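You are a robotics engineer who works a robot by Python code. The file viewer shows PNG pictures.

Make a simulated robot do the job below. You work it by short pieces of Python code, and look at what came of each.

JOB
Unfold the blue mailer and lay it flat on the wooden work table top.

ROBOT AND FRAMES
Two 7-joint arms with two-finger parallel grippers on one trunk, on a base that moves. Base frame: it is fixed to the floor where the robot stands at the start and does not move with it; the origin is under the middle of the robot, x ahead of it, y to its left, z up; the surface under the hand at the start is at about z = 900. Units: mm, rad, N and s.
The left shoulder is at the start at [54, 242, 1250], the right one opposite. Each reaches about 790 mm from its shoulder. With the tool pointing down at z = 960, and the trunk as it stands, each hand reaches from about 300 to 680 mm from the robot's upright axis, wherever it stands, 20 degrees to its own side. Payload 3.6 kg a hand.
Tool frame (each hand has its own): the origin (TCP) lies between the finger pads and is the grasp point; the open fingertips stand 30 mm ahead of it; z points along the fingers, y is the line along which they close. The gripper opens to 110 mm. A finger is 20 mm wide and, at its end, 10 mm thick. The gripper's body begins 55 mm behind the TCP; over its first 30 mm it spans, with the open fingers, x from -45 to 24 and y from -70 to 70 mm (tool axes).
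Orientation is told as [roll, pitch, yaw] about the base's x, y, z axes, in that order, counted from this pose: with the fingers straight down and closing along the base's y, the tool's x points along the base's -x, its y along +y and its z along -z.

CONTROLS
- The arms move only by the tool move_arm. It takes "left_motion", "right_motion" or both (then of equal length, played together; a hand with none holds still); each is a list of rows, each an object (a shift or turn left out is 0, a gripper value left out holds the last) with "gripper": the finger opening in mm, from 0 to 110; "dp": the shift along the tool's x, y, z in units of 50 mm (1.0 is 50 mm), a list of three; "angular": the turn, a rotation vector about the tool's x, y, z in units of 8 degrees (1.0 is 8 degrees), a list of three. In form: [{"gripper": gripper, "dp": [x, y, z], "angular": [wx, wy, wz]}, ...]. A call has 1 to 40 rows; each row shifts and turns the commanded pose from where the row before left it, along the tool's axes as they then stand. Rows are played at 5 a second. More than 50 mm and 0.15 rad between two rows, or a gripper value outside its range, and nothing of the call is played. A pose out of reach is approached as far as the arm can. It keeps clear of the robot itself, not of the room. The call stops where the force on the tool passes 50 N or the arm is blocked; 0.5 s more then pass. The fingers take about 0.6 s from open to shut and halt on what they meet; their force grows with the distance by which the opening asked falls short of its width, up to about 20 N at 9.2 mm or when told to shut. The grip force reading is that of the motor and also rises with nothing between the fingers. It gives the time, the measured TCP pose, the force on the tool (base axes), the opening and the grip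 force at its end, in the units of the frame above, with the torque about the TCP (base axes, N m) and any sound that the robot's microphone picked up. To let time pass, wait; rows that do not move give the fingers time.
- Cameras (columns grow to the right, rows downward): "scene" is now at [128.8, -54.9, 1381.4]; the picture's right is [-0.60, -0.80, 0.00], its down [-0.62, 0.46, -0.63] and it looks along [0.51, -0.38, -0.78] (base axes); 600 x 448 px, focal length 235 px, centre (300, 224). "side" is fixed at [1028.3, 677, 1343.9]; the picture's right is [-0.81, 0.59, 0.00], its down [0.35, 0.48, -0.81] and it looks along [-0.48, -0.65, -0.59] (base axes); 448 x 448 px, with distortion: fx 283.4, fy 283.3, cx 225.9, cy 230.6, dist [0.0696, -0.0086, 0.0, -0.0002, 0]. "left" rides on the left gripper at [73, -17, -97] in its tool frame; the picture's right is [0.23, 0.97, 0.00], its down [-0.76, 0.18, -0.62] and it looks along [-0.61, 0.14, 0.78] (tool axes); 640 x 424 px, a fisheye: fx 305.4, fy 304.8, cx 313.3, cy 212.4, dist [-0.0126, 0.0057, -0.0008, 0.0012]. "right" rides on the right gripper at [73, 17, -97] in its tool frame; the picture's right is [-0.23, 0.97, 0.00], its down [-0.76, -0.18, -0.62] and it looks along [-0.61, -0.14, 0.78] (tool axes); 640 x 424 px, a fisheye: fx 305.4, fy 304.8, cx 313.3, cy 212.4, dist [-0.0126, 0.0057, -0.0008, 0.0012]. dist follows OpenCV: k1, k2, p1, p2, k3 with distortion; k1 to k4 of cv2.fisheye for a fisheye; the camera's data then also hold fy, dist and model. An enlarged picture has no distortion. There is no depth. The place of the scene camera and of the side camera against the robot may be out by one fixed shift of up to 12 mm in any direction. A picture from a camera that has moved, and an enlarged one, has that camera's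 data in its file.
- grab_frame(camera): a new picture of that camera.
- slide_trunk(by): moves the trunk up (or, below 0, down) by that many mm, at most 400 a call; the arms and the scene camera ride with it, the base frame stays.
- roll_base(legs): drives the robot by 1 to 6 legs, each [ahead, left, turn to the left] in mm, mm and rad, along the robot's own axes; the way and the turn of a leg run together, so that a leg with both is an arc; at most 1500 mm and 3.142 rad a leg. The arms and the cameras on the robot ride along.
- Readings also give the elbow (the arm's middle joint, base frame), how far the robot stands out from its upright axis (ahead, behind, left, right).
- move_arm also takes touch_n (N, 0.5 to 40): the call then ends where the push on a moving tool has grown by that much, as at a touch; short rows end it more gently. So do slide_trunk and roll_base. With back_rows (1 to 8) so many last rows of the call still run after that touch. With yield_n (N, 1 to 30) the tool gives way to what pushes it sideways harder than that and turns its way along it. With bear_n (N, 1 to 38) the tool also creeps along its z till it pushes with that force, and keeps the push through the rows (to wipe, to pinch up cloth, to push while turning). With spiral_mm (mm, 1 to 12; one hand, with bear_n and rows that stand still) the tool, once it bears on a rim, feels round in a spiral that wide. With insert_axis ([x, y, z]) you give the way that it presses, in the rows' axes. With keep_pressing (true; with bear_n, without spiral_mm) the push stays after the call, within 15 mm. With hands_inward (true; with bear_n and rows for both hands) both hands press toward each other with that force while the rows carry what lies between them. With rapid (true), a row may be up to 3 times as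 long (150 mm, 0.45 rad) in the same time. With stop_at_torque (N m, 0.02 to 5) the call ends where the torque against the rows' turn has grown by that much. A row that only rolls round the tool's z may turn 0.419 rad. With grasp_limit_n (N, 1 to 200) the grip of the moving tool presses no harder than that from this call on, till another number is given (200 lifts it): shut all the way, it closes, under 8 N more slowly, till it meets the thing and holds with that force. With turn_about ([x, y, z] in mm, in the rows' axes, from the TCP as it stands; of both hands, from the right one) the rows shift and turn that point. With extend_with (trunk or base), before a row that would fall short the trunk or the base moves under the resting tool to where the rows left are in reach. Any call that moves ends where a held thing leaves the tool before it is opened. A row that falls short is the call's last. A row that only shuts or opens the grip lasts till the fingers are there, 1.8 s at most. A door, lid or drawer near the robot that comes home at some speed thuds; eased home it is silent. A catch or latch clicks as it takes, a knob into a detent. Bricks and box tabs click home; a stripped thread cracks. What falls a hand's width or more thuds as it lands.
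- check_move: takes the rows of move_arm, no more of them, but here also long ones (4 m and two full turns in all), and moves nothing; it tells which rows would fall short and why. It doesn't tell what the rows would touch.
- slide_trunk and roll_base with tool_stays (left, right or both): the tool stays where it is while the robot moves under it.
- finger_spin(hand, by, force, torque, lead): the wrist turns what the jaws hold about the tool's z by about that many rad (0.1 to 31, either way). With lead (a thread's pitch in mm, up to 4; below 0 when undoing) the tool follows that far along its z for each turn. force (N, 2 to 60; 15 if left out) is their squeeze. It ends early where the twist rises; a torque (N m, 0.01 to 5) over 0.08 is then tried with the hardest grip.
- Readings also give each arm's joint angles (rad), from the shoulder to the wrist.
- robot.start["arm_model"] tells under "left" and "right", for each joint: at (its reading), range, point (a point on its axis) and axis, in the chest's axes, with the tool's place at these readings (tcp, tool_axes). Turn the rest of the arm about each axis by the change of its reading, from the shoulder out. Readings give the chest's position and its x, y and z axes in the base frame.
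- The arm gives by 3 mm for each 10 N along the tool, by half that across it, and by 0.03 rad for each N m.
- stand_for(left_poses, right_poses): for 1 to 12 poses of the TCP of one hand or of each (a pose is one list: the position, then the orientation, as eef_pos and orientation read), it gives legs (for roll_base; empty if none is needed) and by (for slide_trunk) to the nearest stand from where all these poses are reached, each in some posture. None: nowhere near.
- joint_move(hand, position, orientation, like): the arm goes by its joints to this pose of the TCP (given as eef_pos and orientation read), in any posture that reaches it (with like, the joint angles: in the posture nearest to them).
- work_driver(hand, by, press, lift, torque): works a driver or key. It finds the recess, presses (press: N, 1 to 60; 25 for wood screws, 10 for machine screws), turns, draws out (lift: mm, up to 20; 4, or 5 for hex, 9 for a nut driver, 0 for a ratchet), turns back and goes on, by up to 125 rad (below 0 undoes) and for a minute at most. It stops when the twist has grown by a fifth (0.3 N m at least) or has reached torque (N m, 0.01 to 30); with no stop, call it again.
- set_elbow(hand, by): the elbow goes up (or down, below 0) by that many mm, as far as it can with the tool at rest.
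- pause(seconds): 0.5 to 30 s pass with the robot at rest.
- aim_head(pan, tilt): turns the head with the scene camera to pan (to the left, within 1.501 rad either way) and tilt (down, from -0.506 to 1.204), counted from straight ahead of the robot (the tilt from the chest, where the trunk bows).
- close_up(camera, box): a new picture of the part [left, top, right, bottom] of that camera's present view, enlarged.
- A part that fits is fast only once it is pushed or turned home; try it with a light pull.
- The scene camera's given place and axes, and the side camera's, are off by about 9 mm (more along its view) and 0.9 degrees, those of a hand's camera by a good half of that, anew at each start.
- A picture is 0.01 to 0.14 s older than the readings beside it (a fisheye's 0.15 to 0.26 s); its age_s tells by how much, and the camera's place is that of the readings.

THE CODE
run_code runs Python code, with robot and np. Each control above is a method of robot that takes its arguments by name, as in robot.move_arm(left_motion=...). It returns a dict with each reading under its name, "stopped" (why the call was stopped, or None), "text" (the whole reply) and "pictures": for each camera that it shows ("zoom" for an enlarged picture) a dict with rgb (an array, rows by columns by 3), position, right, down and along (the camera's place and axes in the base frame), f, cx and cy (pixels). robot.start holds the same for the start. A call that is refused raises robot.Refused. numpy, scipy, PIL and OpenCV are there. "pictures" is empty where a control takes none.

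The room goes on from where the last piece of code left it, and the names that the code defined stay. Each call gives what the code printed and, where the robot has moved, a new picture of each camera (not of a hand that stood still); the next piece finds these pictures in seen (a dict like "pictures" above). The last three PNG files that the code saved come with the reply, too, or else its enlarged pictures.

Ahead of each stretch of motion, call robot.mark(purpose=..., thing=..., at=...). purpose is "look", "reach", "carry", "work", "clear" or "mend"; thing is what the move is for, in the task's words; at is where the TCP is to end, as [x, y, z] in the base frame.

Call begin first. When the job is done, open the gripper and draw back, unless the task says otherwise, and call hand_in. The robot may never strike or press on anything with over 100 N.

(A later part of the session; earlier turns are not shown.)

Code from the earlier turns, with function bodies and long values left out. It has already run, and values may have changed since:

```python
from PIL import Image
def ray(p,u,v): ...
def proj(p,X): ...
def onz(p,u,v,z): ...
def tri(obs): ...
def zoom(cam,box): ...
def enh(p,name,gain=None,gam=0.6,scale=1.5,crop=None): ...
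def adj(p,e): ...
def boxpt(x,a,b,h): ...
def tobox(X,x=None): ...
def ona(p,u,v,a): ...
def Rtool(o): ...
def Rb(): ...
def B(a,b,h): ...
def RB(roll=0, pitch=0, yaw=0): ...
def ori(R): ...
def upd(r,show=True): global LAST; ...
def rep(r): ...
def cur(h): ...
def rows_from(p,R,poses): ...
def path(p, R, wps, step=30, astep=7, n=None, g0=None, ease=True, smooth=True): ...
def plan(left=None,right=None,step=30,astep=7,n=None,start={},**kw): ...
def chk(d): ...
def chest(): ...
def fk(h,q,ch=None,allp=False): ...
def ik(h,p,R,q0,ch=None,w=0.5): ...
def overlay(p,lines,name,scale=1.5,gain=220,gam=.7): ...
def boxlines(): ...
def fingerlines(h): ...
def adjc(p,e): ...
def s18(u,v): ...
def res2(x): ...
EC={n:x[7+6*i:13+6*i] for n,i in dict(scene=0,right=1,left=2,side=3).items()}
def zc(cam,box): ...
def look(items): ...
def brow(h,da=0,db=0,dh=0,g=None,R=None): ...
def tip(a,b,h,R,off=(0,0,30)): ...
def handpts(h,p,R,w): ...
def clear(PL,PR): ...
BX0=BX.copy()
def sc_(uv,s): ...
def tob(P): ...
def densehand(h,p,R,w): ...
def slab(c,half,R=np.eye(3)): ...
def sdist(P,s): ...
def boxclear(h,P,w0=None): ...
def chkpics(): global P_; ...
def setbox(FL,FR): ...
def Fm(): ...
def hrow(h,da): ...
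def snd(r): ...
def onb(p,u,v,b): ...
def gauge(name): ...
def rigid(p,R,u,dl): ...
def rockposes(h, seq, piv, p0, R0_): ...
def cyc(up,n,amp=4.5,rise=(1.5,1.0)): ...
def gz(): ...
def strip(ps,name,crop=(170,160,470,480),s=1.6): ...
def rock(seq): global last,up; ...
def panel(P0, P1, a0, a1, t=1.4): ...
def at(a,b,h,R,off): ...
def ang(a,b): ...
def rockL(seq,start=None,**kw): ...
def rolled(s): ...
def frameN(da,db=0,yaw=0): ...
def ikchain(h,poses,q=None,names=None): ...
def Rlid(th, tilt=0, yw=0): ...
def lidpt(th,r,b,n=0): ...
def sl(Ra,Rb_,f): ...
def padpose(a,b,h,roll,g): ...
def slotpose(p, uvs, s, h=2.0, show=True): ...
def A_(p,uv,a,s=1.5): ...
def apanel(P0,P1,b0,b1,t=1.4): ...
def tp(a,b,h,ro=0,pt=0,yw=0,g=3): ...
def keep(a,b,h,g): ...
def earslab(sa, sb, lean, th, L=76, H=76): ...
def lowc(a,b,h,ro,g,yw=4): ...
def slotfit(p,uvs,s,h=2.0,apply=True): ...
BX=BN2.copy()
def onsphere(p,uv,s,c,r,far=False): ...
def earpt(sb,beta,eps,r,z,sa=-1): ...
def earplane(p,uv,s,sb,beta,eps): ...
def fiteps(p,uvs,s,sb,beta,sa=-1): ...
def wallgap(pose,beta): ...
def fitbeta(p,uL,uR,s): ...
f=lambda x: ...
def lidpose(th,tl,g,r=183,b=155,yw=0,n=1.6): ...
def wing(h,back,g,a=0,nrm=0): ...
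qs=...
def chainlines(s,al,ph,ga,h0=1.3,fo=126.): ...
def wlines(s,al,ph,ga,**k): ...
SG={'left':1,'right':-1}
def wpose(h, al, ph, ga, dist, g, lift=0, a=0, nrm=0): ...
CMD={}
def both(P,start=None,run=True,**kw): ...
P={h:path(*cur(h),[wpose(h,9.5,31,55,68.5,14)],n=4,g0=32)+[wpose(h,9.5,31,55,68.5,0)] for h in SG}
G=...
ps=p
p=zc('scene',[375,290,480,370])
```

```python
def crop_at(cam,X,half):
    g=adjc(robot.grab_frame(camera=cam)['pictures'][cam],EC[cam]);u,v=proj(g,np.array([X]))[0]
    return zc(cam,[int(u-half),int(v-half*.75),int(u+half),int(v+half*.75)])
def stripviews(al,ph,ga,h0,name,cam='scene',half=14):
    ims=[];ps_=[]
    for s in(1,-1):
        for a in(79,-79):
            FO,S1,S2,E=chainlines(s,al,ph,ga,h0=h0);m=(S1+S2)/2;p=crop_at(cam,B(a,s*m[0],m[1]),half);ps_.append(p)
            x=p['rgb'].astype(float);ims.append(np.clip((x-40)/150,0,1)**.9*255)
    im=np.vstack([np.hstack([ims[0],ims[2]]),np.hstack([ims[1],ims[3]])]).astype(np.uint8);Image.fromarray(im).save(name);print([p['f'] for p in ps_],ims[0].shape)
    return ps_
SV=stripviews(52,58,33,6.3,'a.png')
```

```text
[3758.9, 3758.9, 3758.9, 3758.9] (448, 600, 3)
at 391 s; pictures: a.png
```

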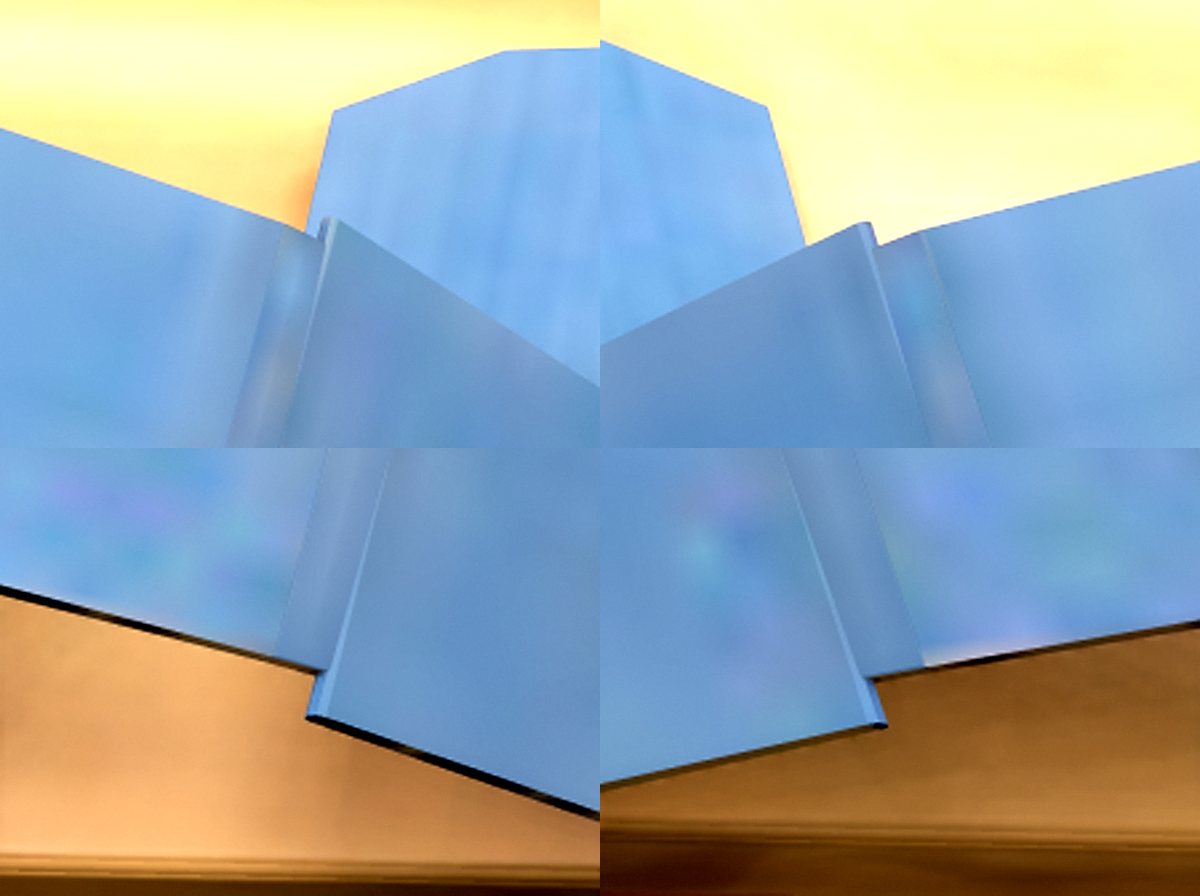

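```python
def topedge(p,u0,u1):
    x=p['rgb'].astype(float);sig=x[:,:,2]-x[:,:,0];out=[]
    for u in range(u0,u1):
        c=sig[:,u];i=np.argmax(c>0)
        out.append((u,i-1+(0-c[i-1])/(c[i]-c[i-1])))
    return np.array(out)
def edgeang(p,u0,u1,a0,a1=None):
    E=topedge(p,u0,u1);k=np.polyfit(E[:,0],E[:,1],1);a1=a0 if a1 is None else a1
    P0=ona(p,u0,np.polyval(k,u0),a0);P1=ona(p,u1,np.polyval(k,u1),a1)
    if abs(P0[1])>abs(P1[1]):P0,P1=P1,P0
    return round(float(np.degrees(np.arctan2(P1[2]-P0[2],abs(P1[1])-abs(P0[1])))),1),P0.round(1),P1.round(1)
print('L strip',edgeang(SV[0],282,305,78.5));print('L inner',edgeang(SV[0],20,270,77,78.5));print('L inner notaper',edgeang(SV[0],20,270,78.5))
print('R strip',edgeang(SV[2],282,318,78.5));print('R inner',edgeang(SV[2],330,590,78.5,77));print('R inner notaper',edgeang(SV[2],330,590,78.5))
print('L outer',ang(ona(SV[0],600,385,83),ona(SV[0],338,221,83)),'R outer',ang(ona(SV[2],0,345,83),ona(SV[2],260,224,83)))
```

```text
L strip (40.6, array([ 78.5, 178.5,  75.4]), array([ 78.5, 181. ,  77.6]))
L inner (35.6, array([ 78.5, 182.4,  78.5]), array([ 77. , 209.7,  98.1]))
L inner notaper (31.7, array([ 78.5, 182.4,  78.5]), array([ 78.5, 210.7,  96. ]))
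R strip (45.0, array([  78.5, -175.6,   71. ]), array([  78.5, -179.1,   74.5]))
R inner (35.4, array([  78.5, -180.3,   75.3]), array([  77. , -206. ,   93.5]))
R inner notaper (30.8, array([  78.5, -180.3,   75.3]), array([  78.5, -207.3,   91.4]))
L outer (np.float64(52.9), np.float64(48.7)) R outer (np.float64(51.4), np.float64(40.2))
at 391 s; pictures: none, as the robot has not moved
```

```python
G2={h:[wpose(h,52+20*f,42.5+3.5*f,33-13*f,68.5,0,lift=5) for f in(.15,.4,.65,.87,1)] for h in SG}
both(G2,start=dict(CMD))
p=zc('scene',[130,150,520,420]);ps=p;overlay(p,boxlines()[1:2]+wlines(1,72,46,20,h0=6.3)+wlines(-1,72,46,20,h0=6.3),'b.png',scale=2,gain=200,gam=.8)
SV=stripviews(72,46,20,6.3,'a.png')
```

```text
5 every row is in reach
stopped: None clock 394.5
left tcp [  3.02 221.23 115.3 ] rpy [-69.79  -0.28   0.1 ] F [-0.55  1.29 -0.7 ] T [0.15, 0.01, 0.06] w 2.5 gf 19.9 elbow [-217.1   569.01  260.6 ]
right tcp [   2.19 -221.54  112.7 ] rpy [70.24 -0.11 -0.16] F [ 0.96 -1.22 -0.5 ] T [-0.11, 0.08, -0.23] w 2.4 gf 20.0 elbow [-282.4  -450.97  152.7 ]
  > left joints allow a turn about the tool's z of: [4.712, -2.793]
  > right joints allow a turn about the tool's z of: [2.793, -4.538]
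  > stops so far: 1, the hardest at 64 N
[]
[3758.9, 3758.9, 3758.9, 3758.9] (448, 600, 3)
at 394 s; pictures: scene, right, left, side, b.png, a.png
```

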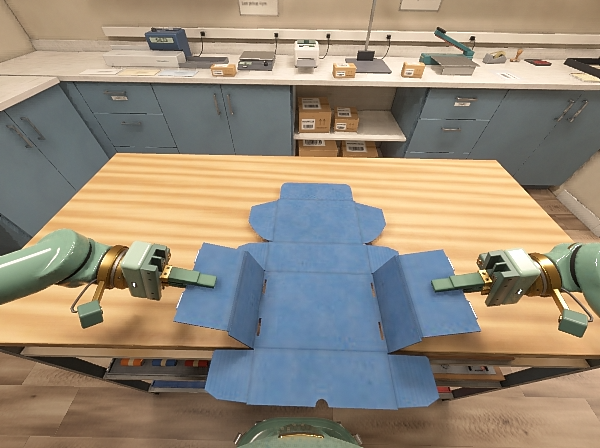

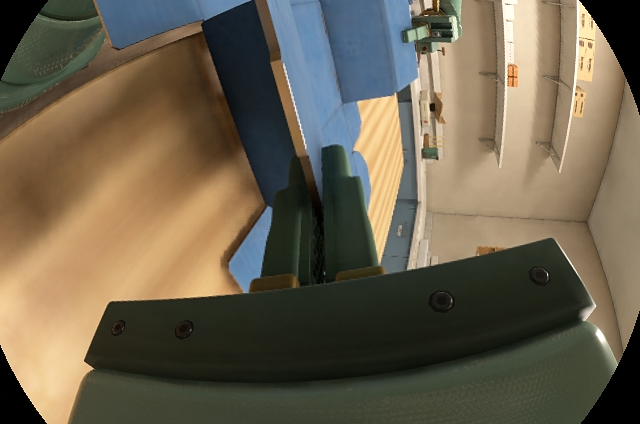

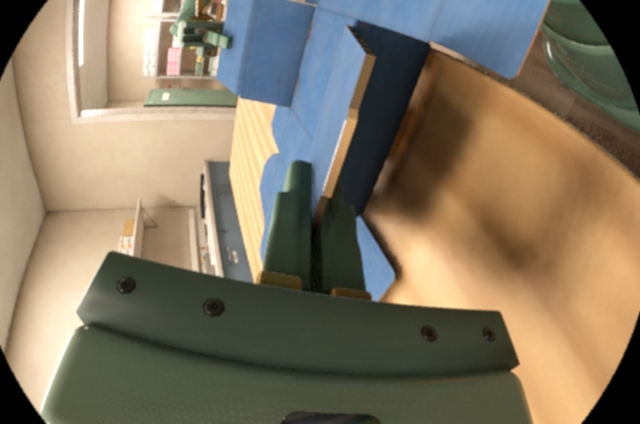

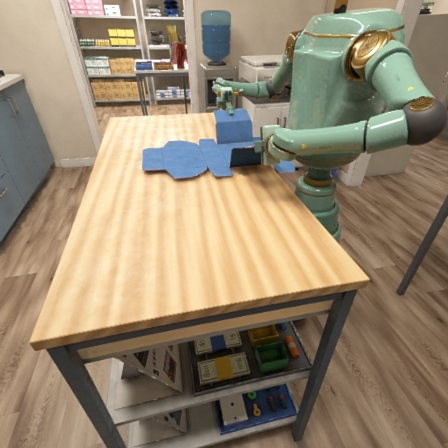

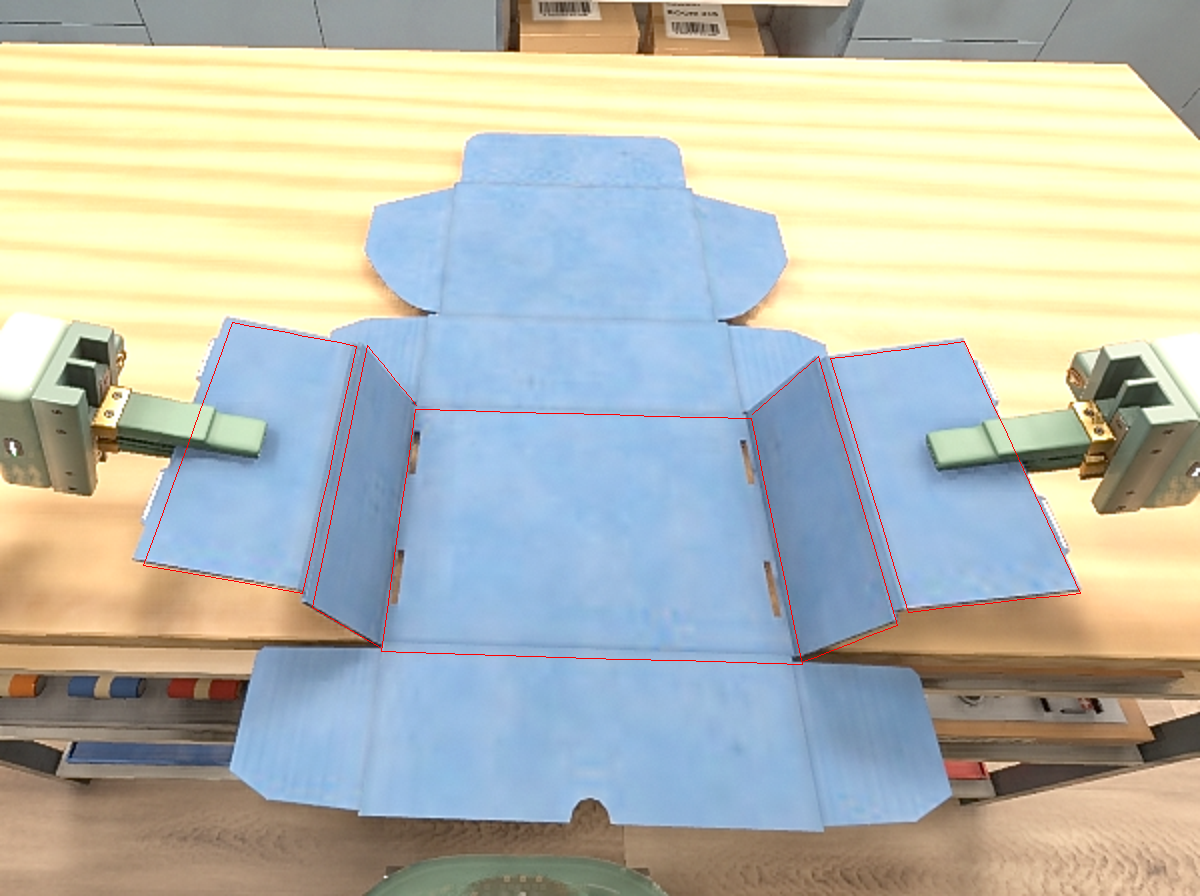

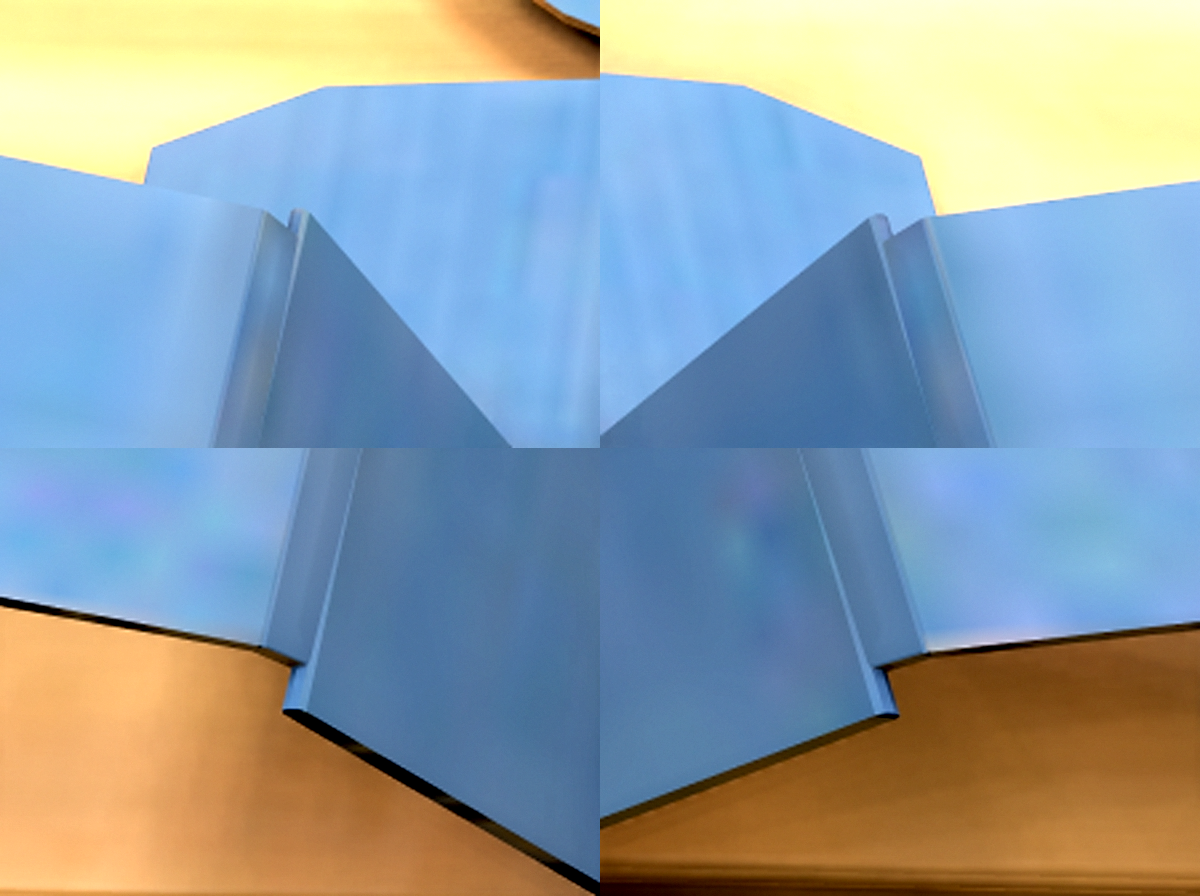

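```python
def ea(p,u1,u2,a1,a2=None):
    P0=ona(p,*u1,a1);P1=ona(p,*u2,a1 if a2 is None else a2);return round(float(np.degrees(np.arctan2(P1[2]-P0[2],abs(P1[1])-abs(P0[1])))),1)
print('L outer',ea(SV[0],(513,447),(309,211),83),'strip',ea(SV[0],(289,229),(264,211),78.5),'inner',ea(SV[0],(259,209),(0,156),78.5,77.5))
print('R outer',ea(SV[2],(0,436),(270,216),83),'strip',ea(SV[2],(291,236),(321,219),78.5),'inner',ea(SV[2],(329,217),(599,181),78.5,77.5))
q=zc('side',[135,95,305,195]);qs=q;enh(q,'b.png',scale=2.2,gain=255,gam=1)
q=zc('side',[255,145,305,185]);enh(q,'a.png',scale=1.8,gain=255,gam=1)
print('ear lower corner',onb(q,*sc_((330,420),1.8),199))
```

```text
L outer 70.5 strip 56.3 inner 20.6
R outer 69.6 strip 57.1 inner 19.9
ear lower corner [-67.25 199.    23.  ]
at 394 s; pictures: b.png, a.png
```

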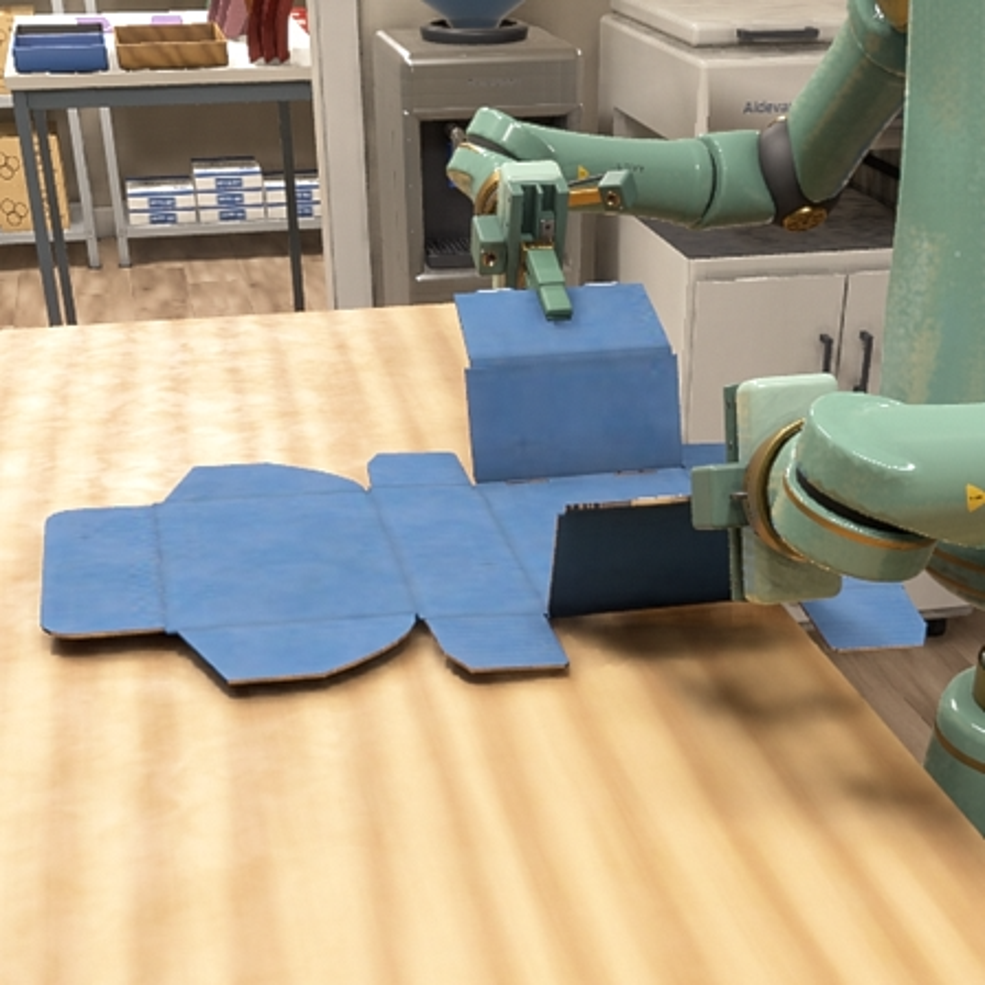

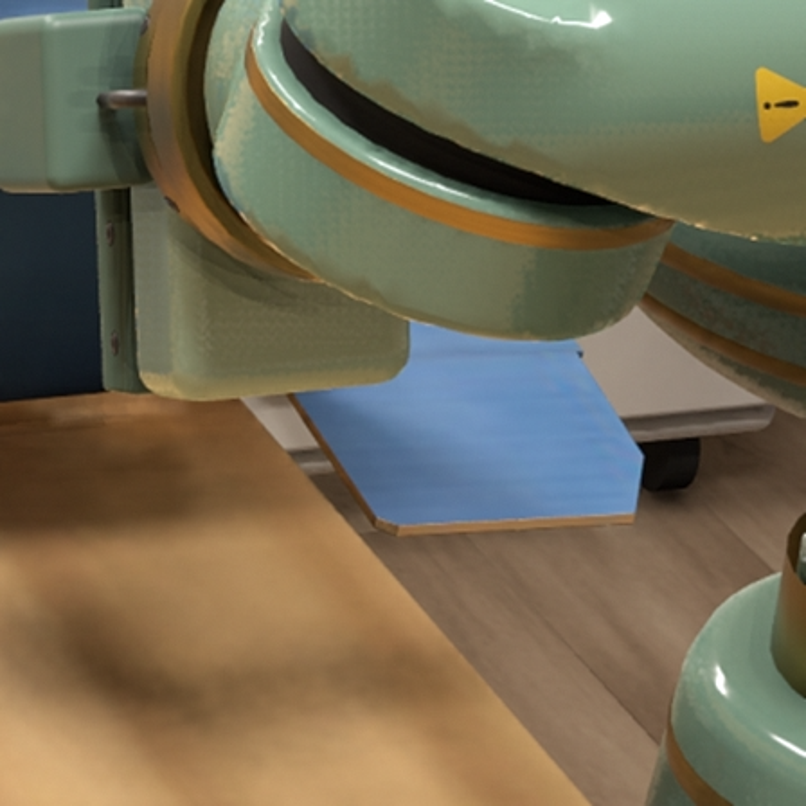

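```python
BXe=BX.copy();c0=tobox([*BX[:2],900],BX0);DA=2-c0[0];print(c0,DA)
def sm(x): x=np.clip(x,0,1);return x*x*(3-2*x)
n=15;C={h:[] for h in SG}
for i in range(1,n+1):
    f=i/n;fr=sm(f/.85);al=72-41*fr;ga=20+11*fr;ph=57-16*fr
    lift=5+21*sm(f/.25)-24.5*sm((f-.62)/.38);a=DA*sm((f-.16)/.68)
    for h in SG: C[h].append(wpose(h,al,ph,ga,68.5,0,lift=lift,a=a))
    print(round(a),round(lift),round(al),round(ga),end=' | ')
robot.mark(purpose='carry',thing='blue mailer: to the middle of the table top',at=[float(v) for v in C['left'][-1][0]])
both(C,start=dict(CMD))
BX[:2]=B(DA,0,0)[:2]
p=zc('scene',[160,150,490,380]);ps=p;overlay(p,boxlines()[1:2]+wlines(1,31,41,31)+wlines(-1,31,41,31),'b.png',scale=2,gain=200,gam=.8)
SV=stripviews(31,41,31,1.3,'a.png')
q=zc('side',[105,95,285,195]);qs=q;enh(q,'c.png',scale=2.2,gain=255,gam=1)
```

```text
[-129.28  -31.57    0.  ] 131.27973494025167
0 9 71 20 | 0 17 69 21 | 1 24 66 22 | 9 26 62 23 | 21 26 58 24 | 38 26 53 25 | 56 26 48 26 | 75 26 44 28 | 94 26 40 29 | 110 25 36 30 | 123 21 33 30 | 130 15 31 31 | 131 8 31 31 | 131 3 31 31 | 131 2 31 31 | 15 every row is in reach
stopped: None clock 397.7
left tcp [132.54 260.35  86.8 ] rpy [-58.96   0.17   0.1 ] F [ 0.46 -0.57 -1.6 ] T [0.05, -0.02, -0.14] w 2.5 gf 19.4 elbow [-130.94  525.14  239.7 ]
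right tcp [ 130.9  -260.46   86.8 ] rpy [59.3   0.02 -0.12] F [ 0.5  0.1 -0.7] T [-0.0, 0.11, -0.03] w 2.4 gf 20.0 elbow [-158.53 -424.89  165.9 ]
  > left joints allow a turn about the tool's z of: [4.538, -2.618]
  > right joints allow a turn about the tool's z of: [2.618, -4.363]
  > stops so far: 1, the hardest at 64 N
[]
[3758.9, 3758.9, 3758.9, 3758.9] (448, 600, 3)
at 398 s; pictures: scene, right, left, side, b.png, a.png, c.png
```

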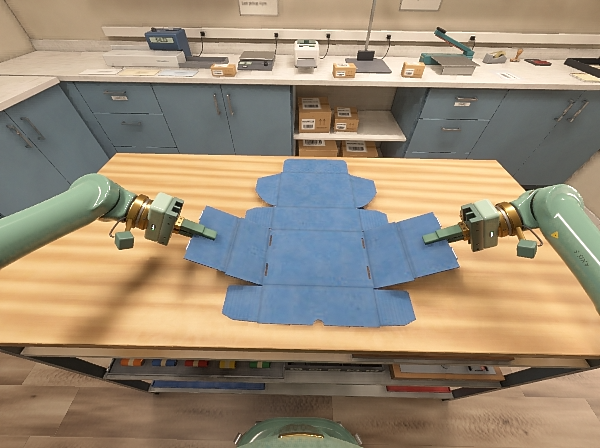

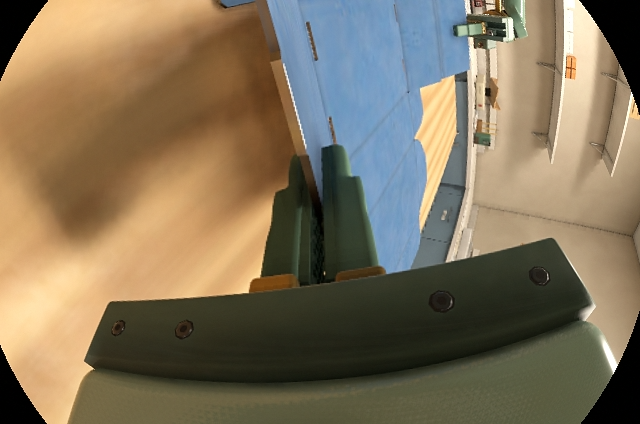

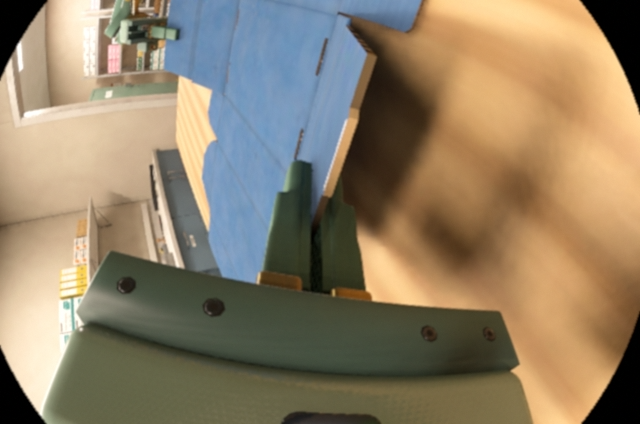

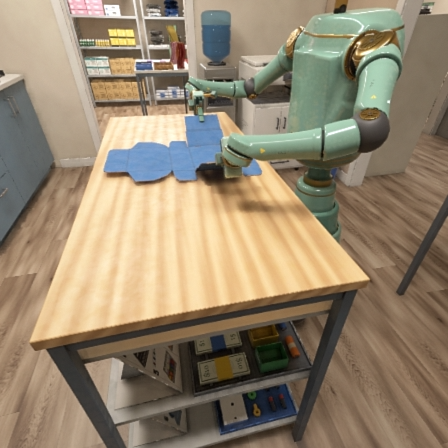

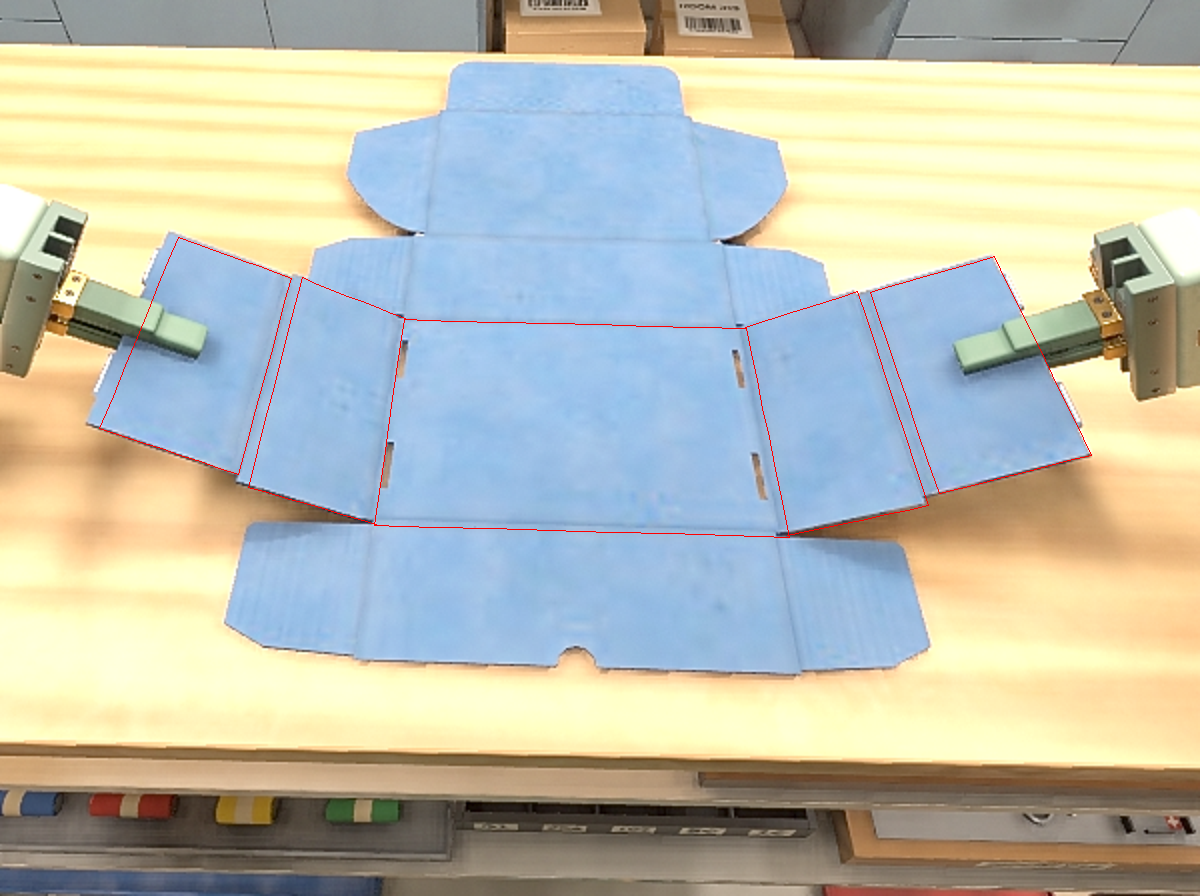

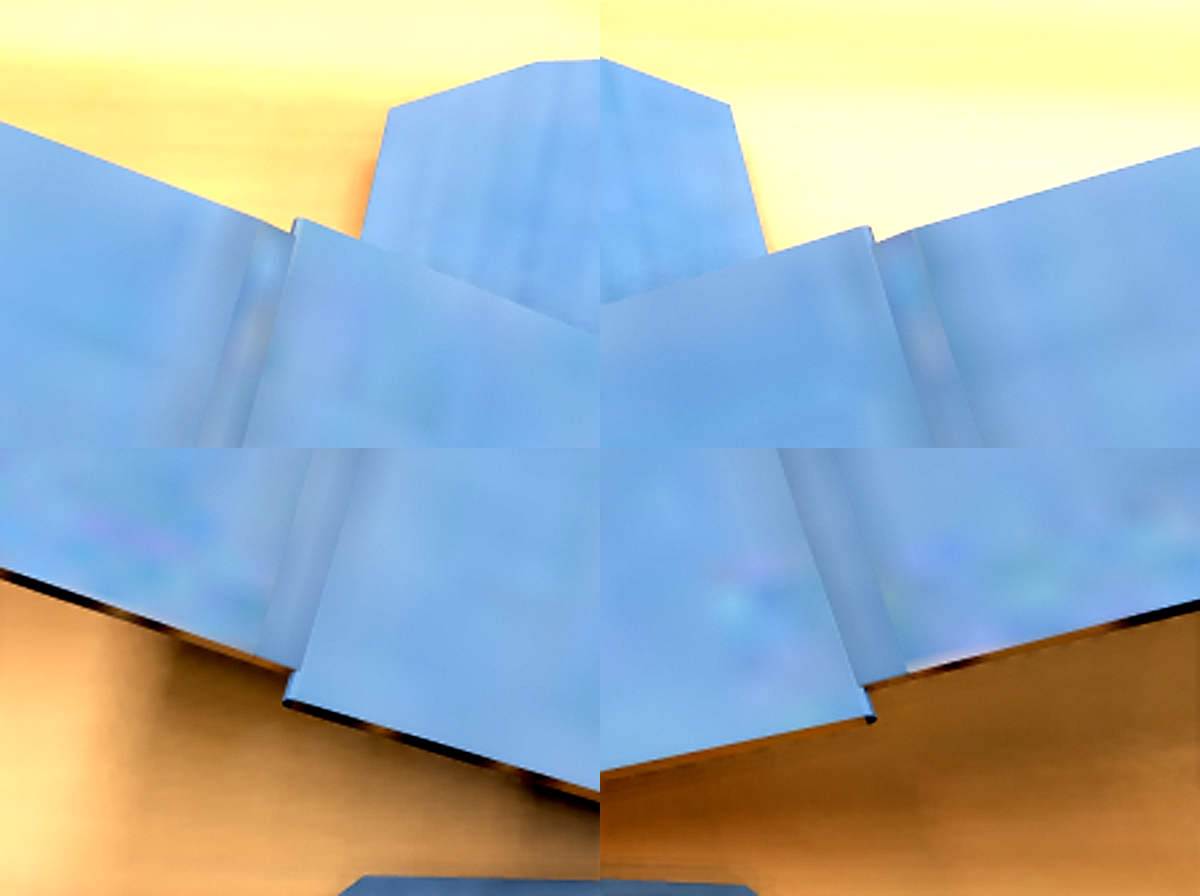

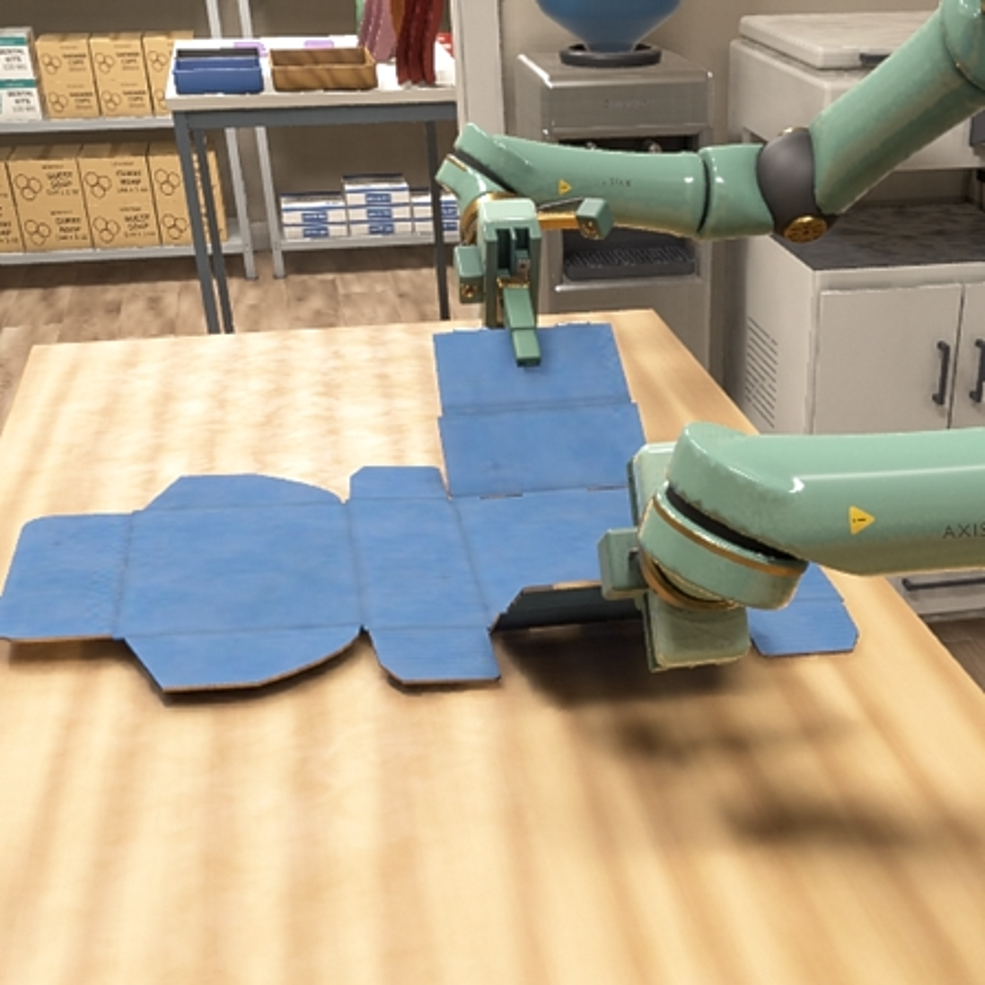

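```python
def fitedge(p,u0,u1):
    E=topedge(p,u0,u1);k=np.polyfit(E[:,0],E[:,1],1);return (u0,np.polyval(k,u0)),(u1,np.polyval(k,u1))
print('L outer',ea(SV[0],*fitedge(SV[0],305,355)[::-1],83),ea(SV[0],(590,329),(301,218),83),'strip',ea(SV[0],*fitedge(SV[0],262,286)[::-1],78.5),'inner',ea(SV[0],*fitedge(SV[0],10,250)[::-1],78.5,77.6))
print('R outer',ea(SV[2],*fitedge(SV[2],175,258),83),'strip',ea(SV[2],*fitedge(SV[2],279,312),78.5),'inner',ea(SV[2],*fitedge(SV[2],325,590),78.5,77.6))
print('L S2',ona(SV[0],257,219,78.5),'R S2',ona(SV[2],315,228,78.5))
for nm,u1,u2 in[('R back',(993,255),(434,334)),('R front',(1091,455),(609,323)),('L back',(169,233),(523,589)),('floor BL',(402,316),(494,629)),('floor BR',(741,325),(449,497)),('lid flap L',(356,132),(165,687))]:
    X,e=tri([(ps,*sc_(u1,2)),(qs,*sc_(u2,2.2))]);print(nm,tobox(X),e)
rep(LAST)
```

```text
L outer 31.0 30.1 strip 36.6 inner 31.3
R outer 30.1 strip 37.5 inner 30.1
L S2 [ 78.5  205.25  50.53] R S2 [  78.5  -199.02   48.37]
R back [  74.19 -266.86   90.96] [0.31 0.31]
R front [ -75.62 -267.23   91.26] [0.8 0.8]
L back [ 80.78 275.74  89.27] [2.01 2.01]
floor BL [ 84.11 128.91   2.35] [0.66 0.66]
floor BR [  84.33 -122.81    3.14] [0.36 0.36]
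lid flap L [293.23 192.34  11.68] [0.16 0.16]
stopped: None clock 397.7
left tcp [  1.26 260.35  86.8 ] rpy [-58.96   0.17   0.1 ] F [ 0.46 -0.57 -1.6 ] T [0.05, -0.02, -0.14] w 2.5 gf 19.4 elbow [-262.22  525.14  239.7 ]
right tcp [  -0.38 -260.46   86.8 ] rpy [59.3   0.02 -0.12] F [ 0.5  0.1 -0.7] T [-0.0, 0.11, -0.03] w 2.4 gf 20.0 elbow [-289.81 -424.89  165.9 ]
  > left joints allow a turn about the tool's z of: [4.538, -2.618]
  > right joints allow a turn about the tool's z of: [2.618, -4.363]
  > stops so far: 1, the hardest at 64 N
at 398 s; pictures: none, as the robot has not moved
```

```python
O={h:[wpose(h,31,41,31,68.5,0,lift=-0.5),wpose(h,31,41,31,68.5,22,lift=-0.5)] for h in SG}
both(O,start=dict(CMD))
p=zc('scene',[160,150,490,380]);ps=p;overlay(p,boxlines()[1:2]+wlines(1,31,41,31)+wlines(-1,31,41,31),'b.png',scale=2,gain=200,gam=.8)
SV=stripviews(28,35,28,1.3,'a.png')
q=zc('side',[95,95,285,195]);qs=q;enh(q,'c.png',scale=2.2,gain=255,gam=1)
```

```text
2 every row is in reach
stopped: None clock 398.4
left tcp [  1.74 260.77  85.6 ] rpy [-58.96   0.22   0.07] F [ 0.21  0.52 -0.3 ] T [-0.01, 0.02, 0.0] w 22.3 gf 0.1 elbow [-262.56  522.6   235.5 ]
right tcp [   0.65 -259.8    83.6 ] rpy [59.3   0.02 -0.12] F [-0.22  0.01  0.4 ] T [0.03, 0.01, -0.02] w 22.6 gf 0.1 elbow [-289.25 -421.61  165.8 ]
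  > left joints allow a turn about the tool's z of: [4.538, -2.618]
  > right joints allow a turn about the tool's z of: [2.618, -4.363]
  > stops so far: 1, the hardest at 64 N
[]
[3758.9, 3758.9, 3758.9, 3758.9] (448, 600, 3)
at 398 s; pictures: scene, right, left, side, b.png, a.png, c.png
```

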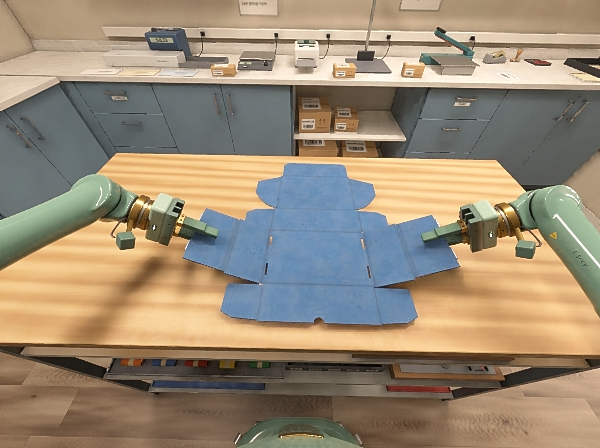

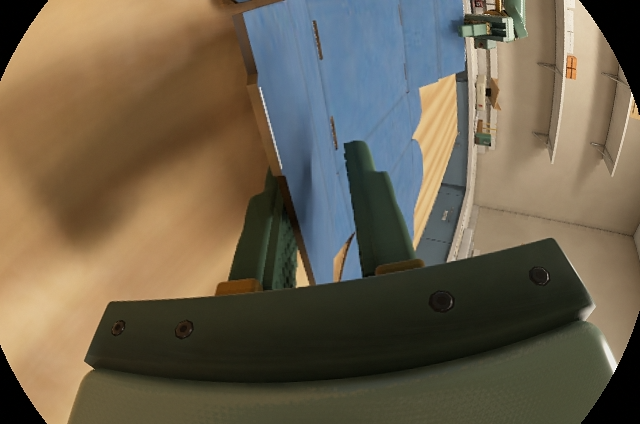

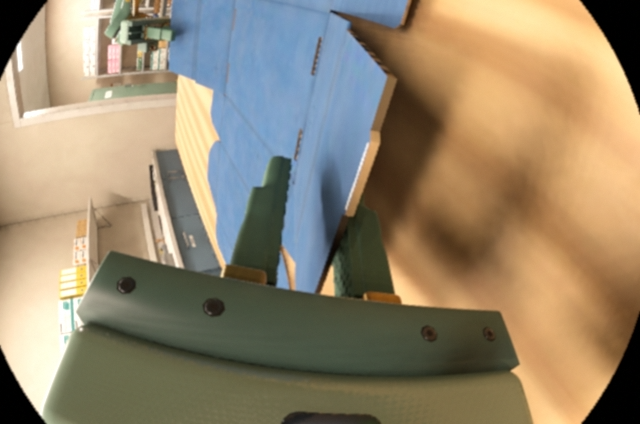

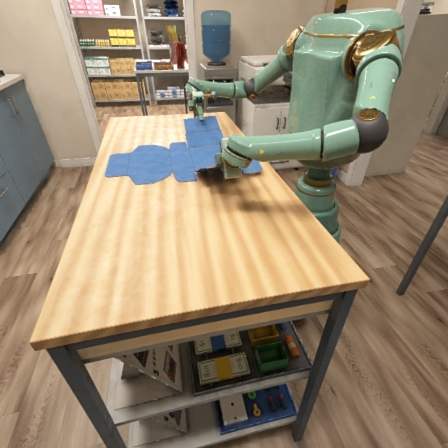

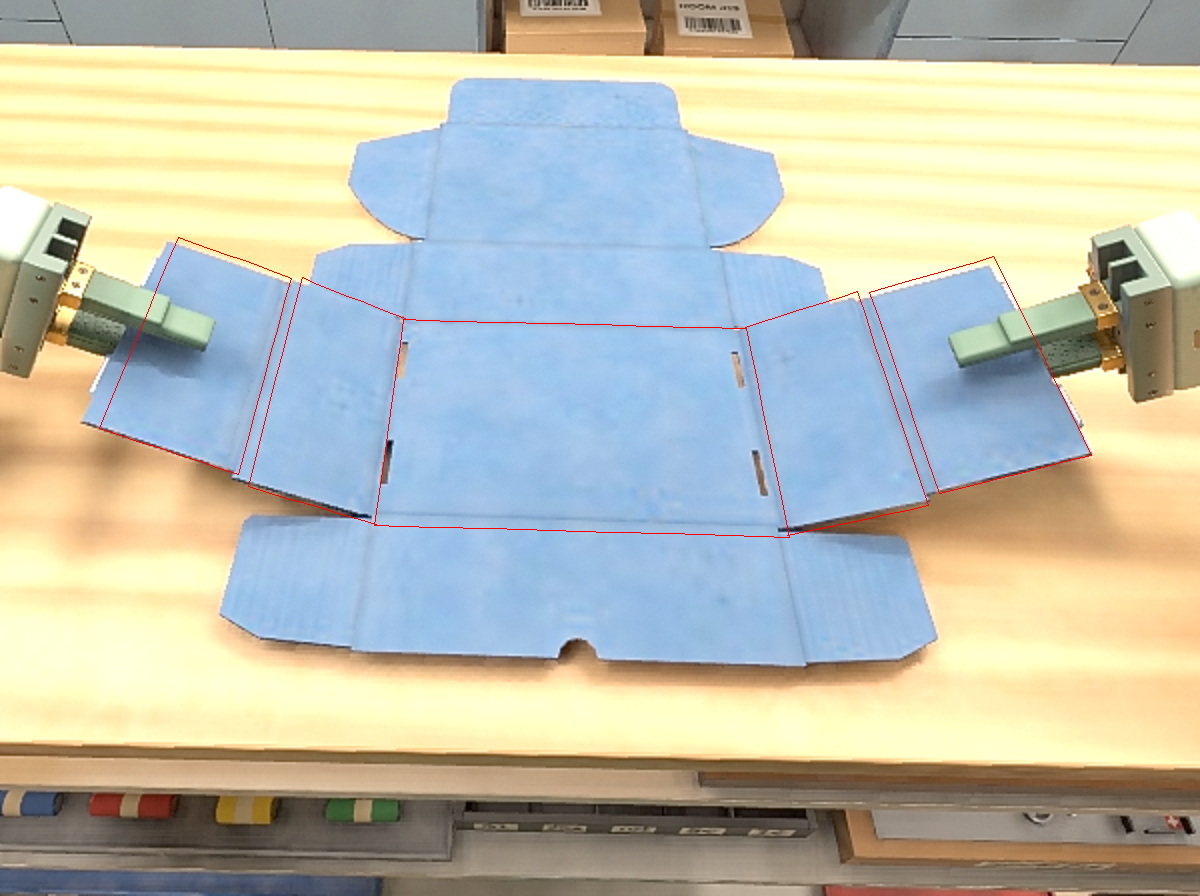

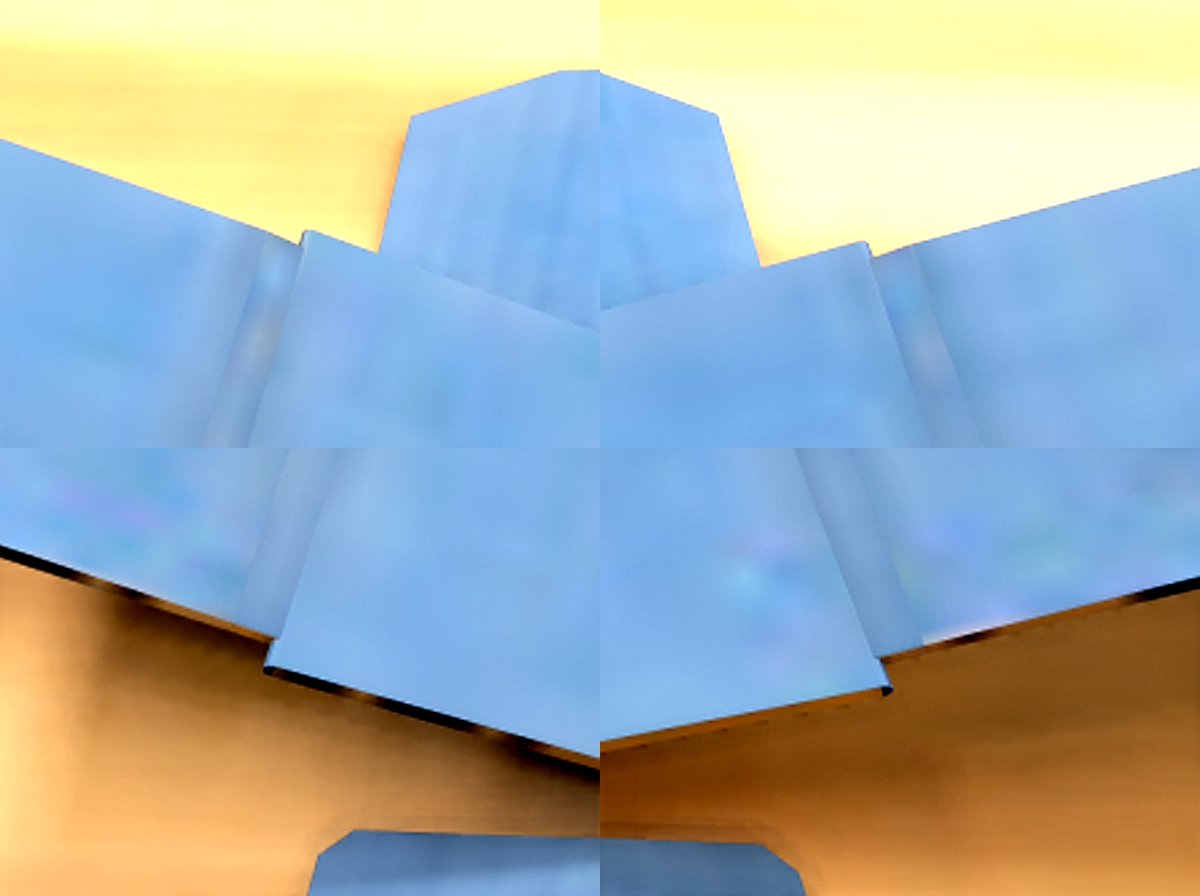

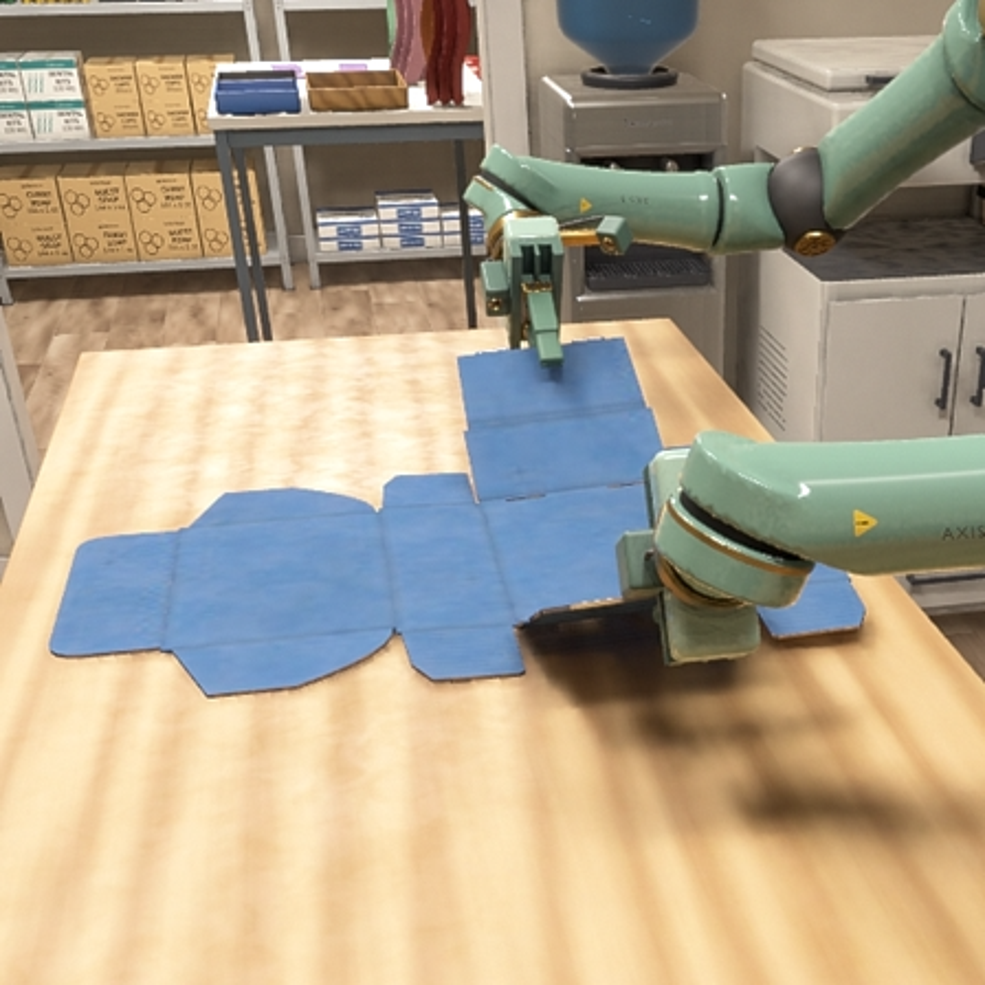

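```python
DIST={'left':68.5-42.5,'right':68.5-49.2}
I={h:path(*CMD[h],[wpose(h,31,41,31,DIST[h],20,lift=3.5)],n=4,g0=22)+[wpose(h,31,41,31,DIST[h],0,lift=3.5)] for h in SG}
SL={'table':slab((120,0,-25),(327,700,25))}
for h in SG: boxclear(h,I[h])
robot.mark(purpose='work',thing='blue mailer: pinch the side walls up to their inner top crease and bend it flat',at=[float(v) for v in I['left'][-1][0]])
both(I,start=dict(CMD))
p=zc('scene',[165,195,275,290]);pL_=p;enh(p,'a.png',scale=2,gain=200,gam=.8)
p=zc('scene',[370,195,480,290]);pR_=p;enh(p,'b.png',scale=2,gain=200,gam=.8)
q=zc('side',[95,95,285,195]);qs=q;enh(q,'c.png',scale=2.2,gain=255,gam=1)
```

```text
left table 47 | table 41 | table 35 | table 33 | table 40
right table 47 | table 39 | table 32 | table 29 | table 37
5 every row is in reach
stopped: None clock 400.2
left tcp [  1.48 227.41  66.2 ] rpy [-59.01  -0.12  -0.06] F [-1.7  5.8  1.8] T [0.04, -0.07, -0.12] w 2.7 gf 20.4 elbow [-255.15  510.54  227.  ]
right tcp [  -1.27 -221.06   65.9 ] rpy [59.07 -0.54 -0.19] F [ 1.6  -6.06  2.5 ] T [-0.01, 0.02, -0.11] w 2.6 gf 19.4 elbow [-289.7  -404.19  146.2 ]
  > left joints allow a turn about the tool's z of: [4.363, -2.793]
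  > right joints allow a turn about the tool's z of: [2.618, -4.363]
  > stops so far: 1, the hardest at 64 N
[]
at 400 s; pictures: scene, right, left, side, a.png, b.png, c.png
```

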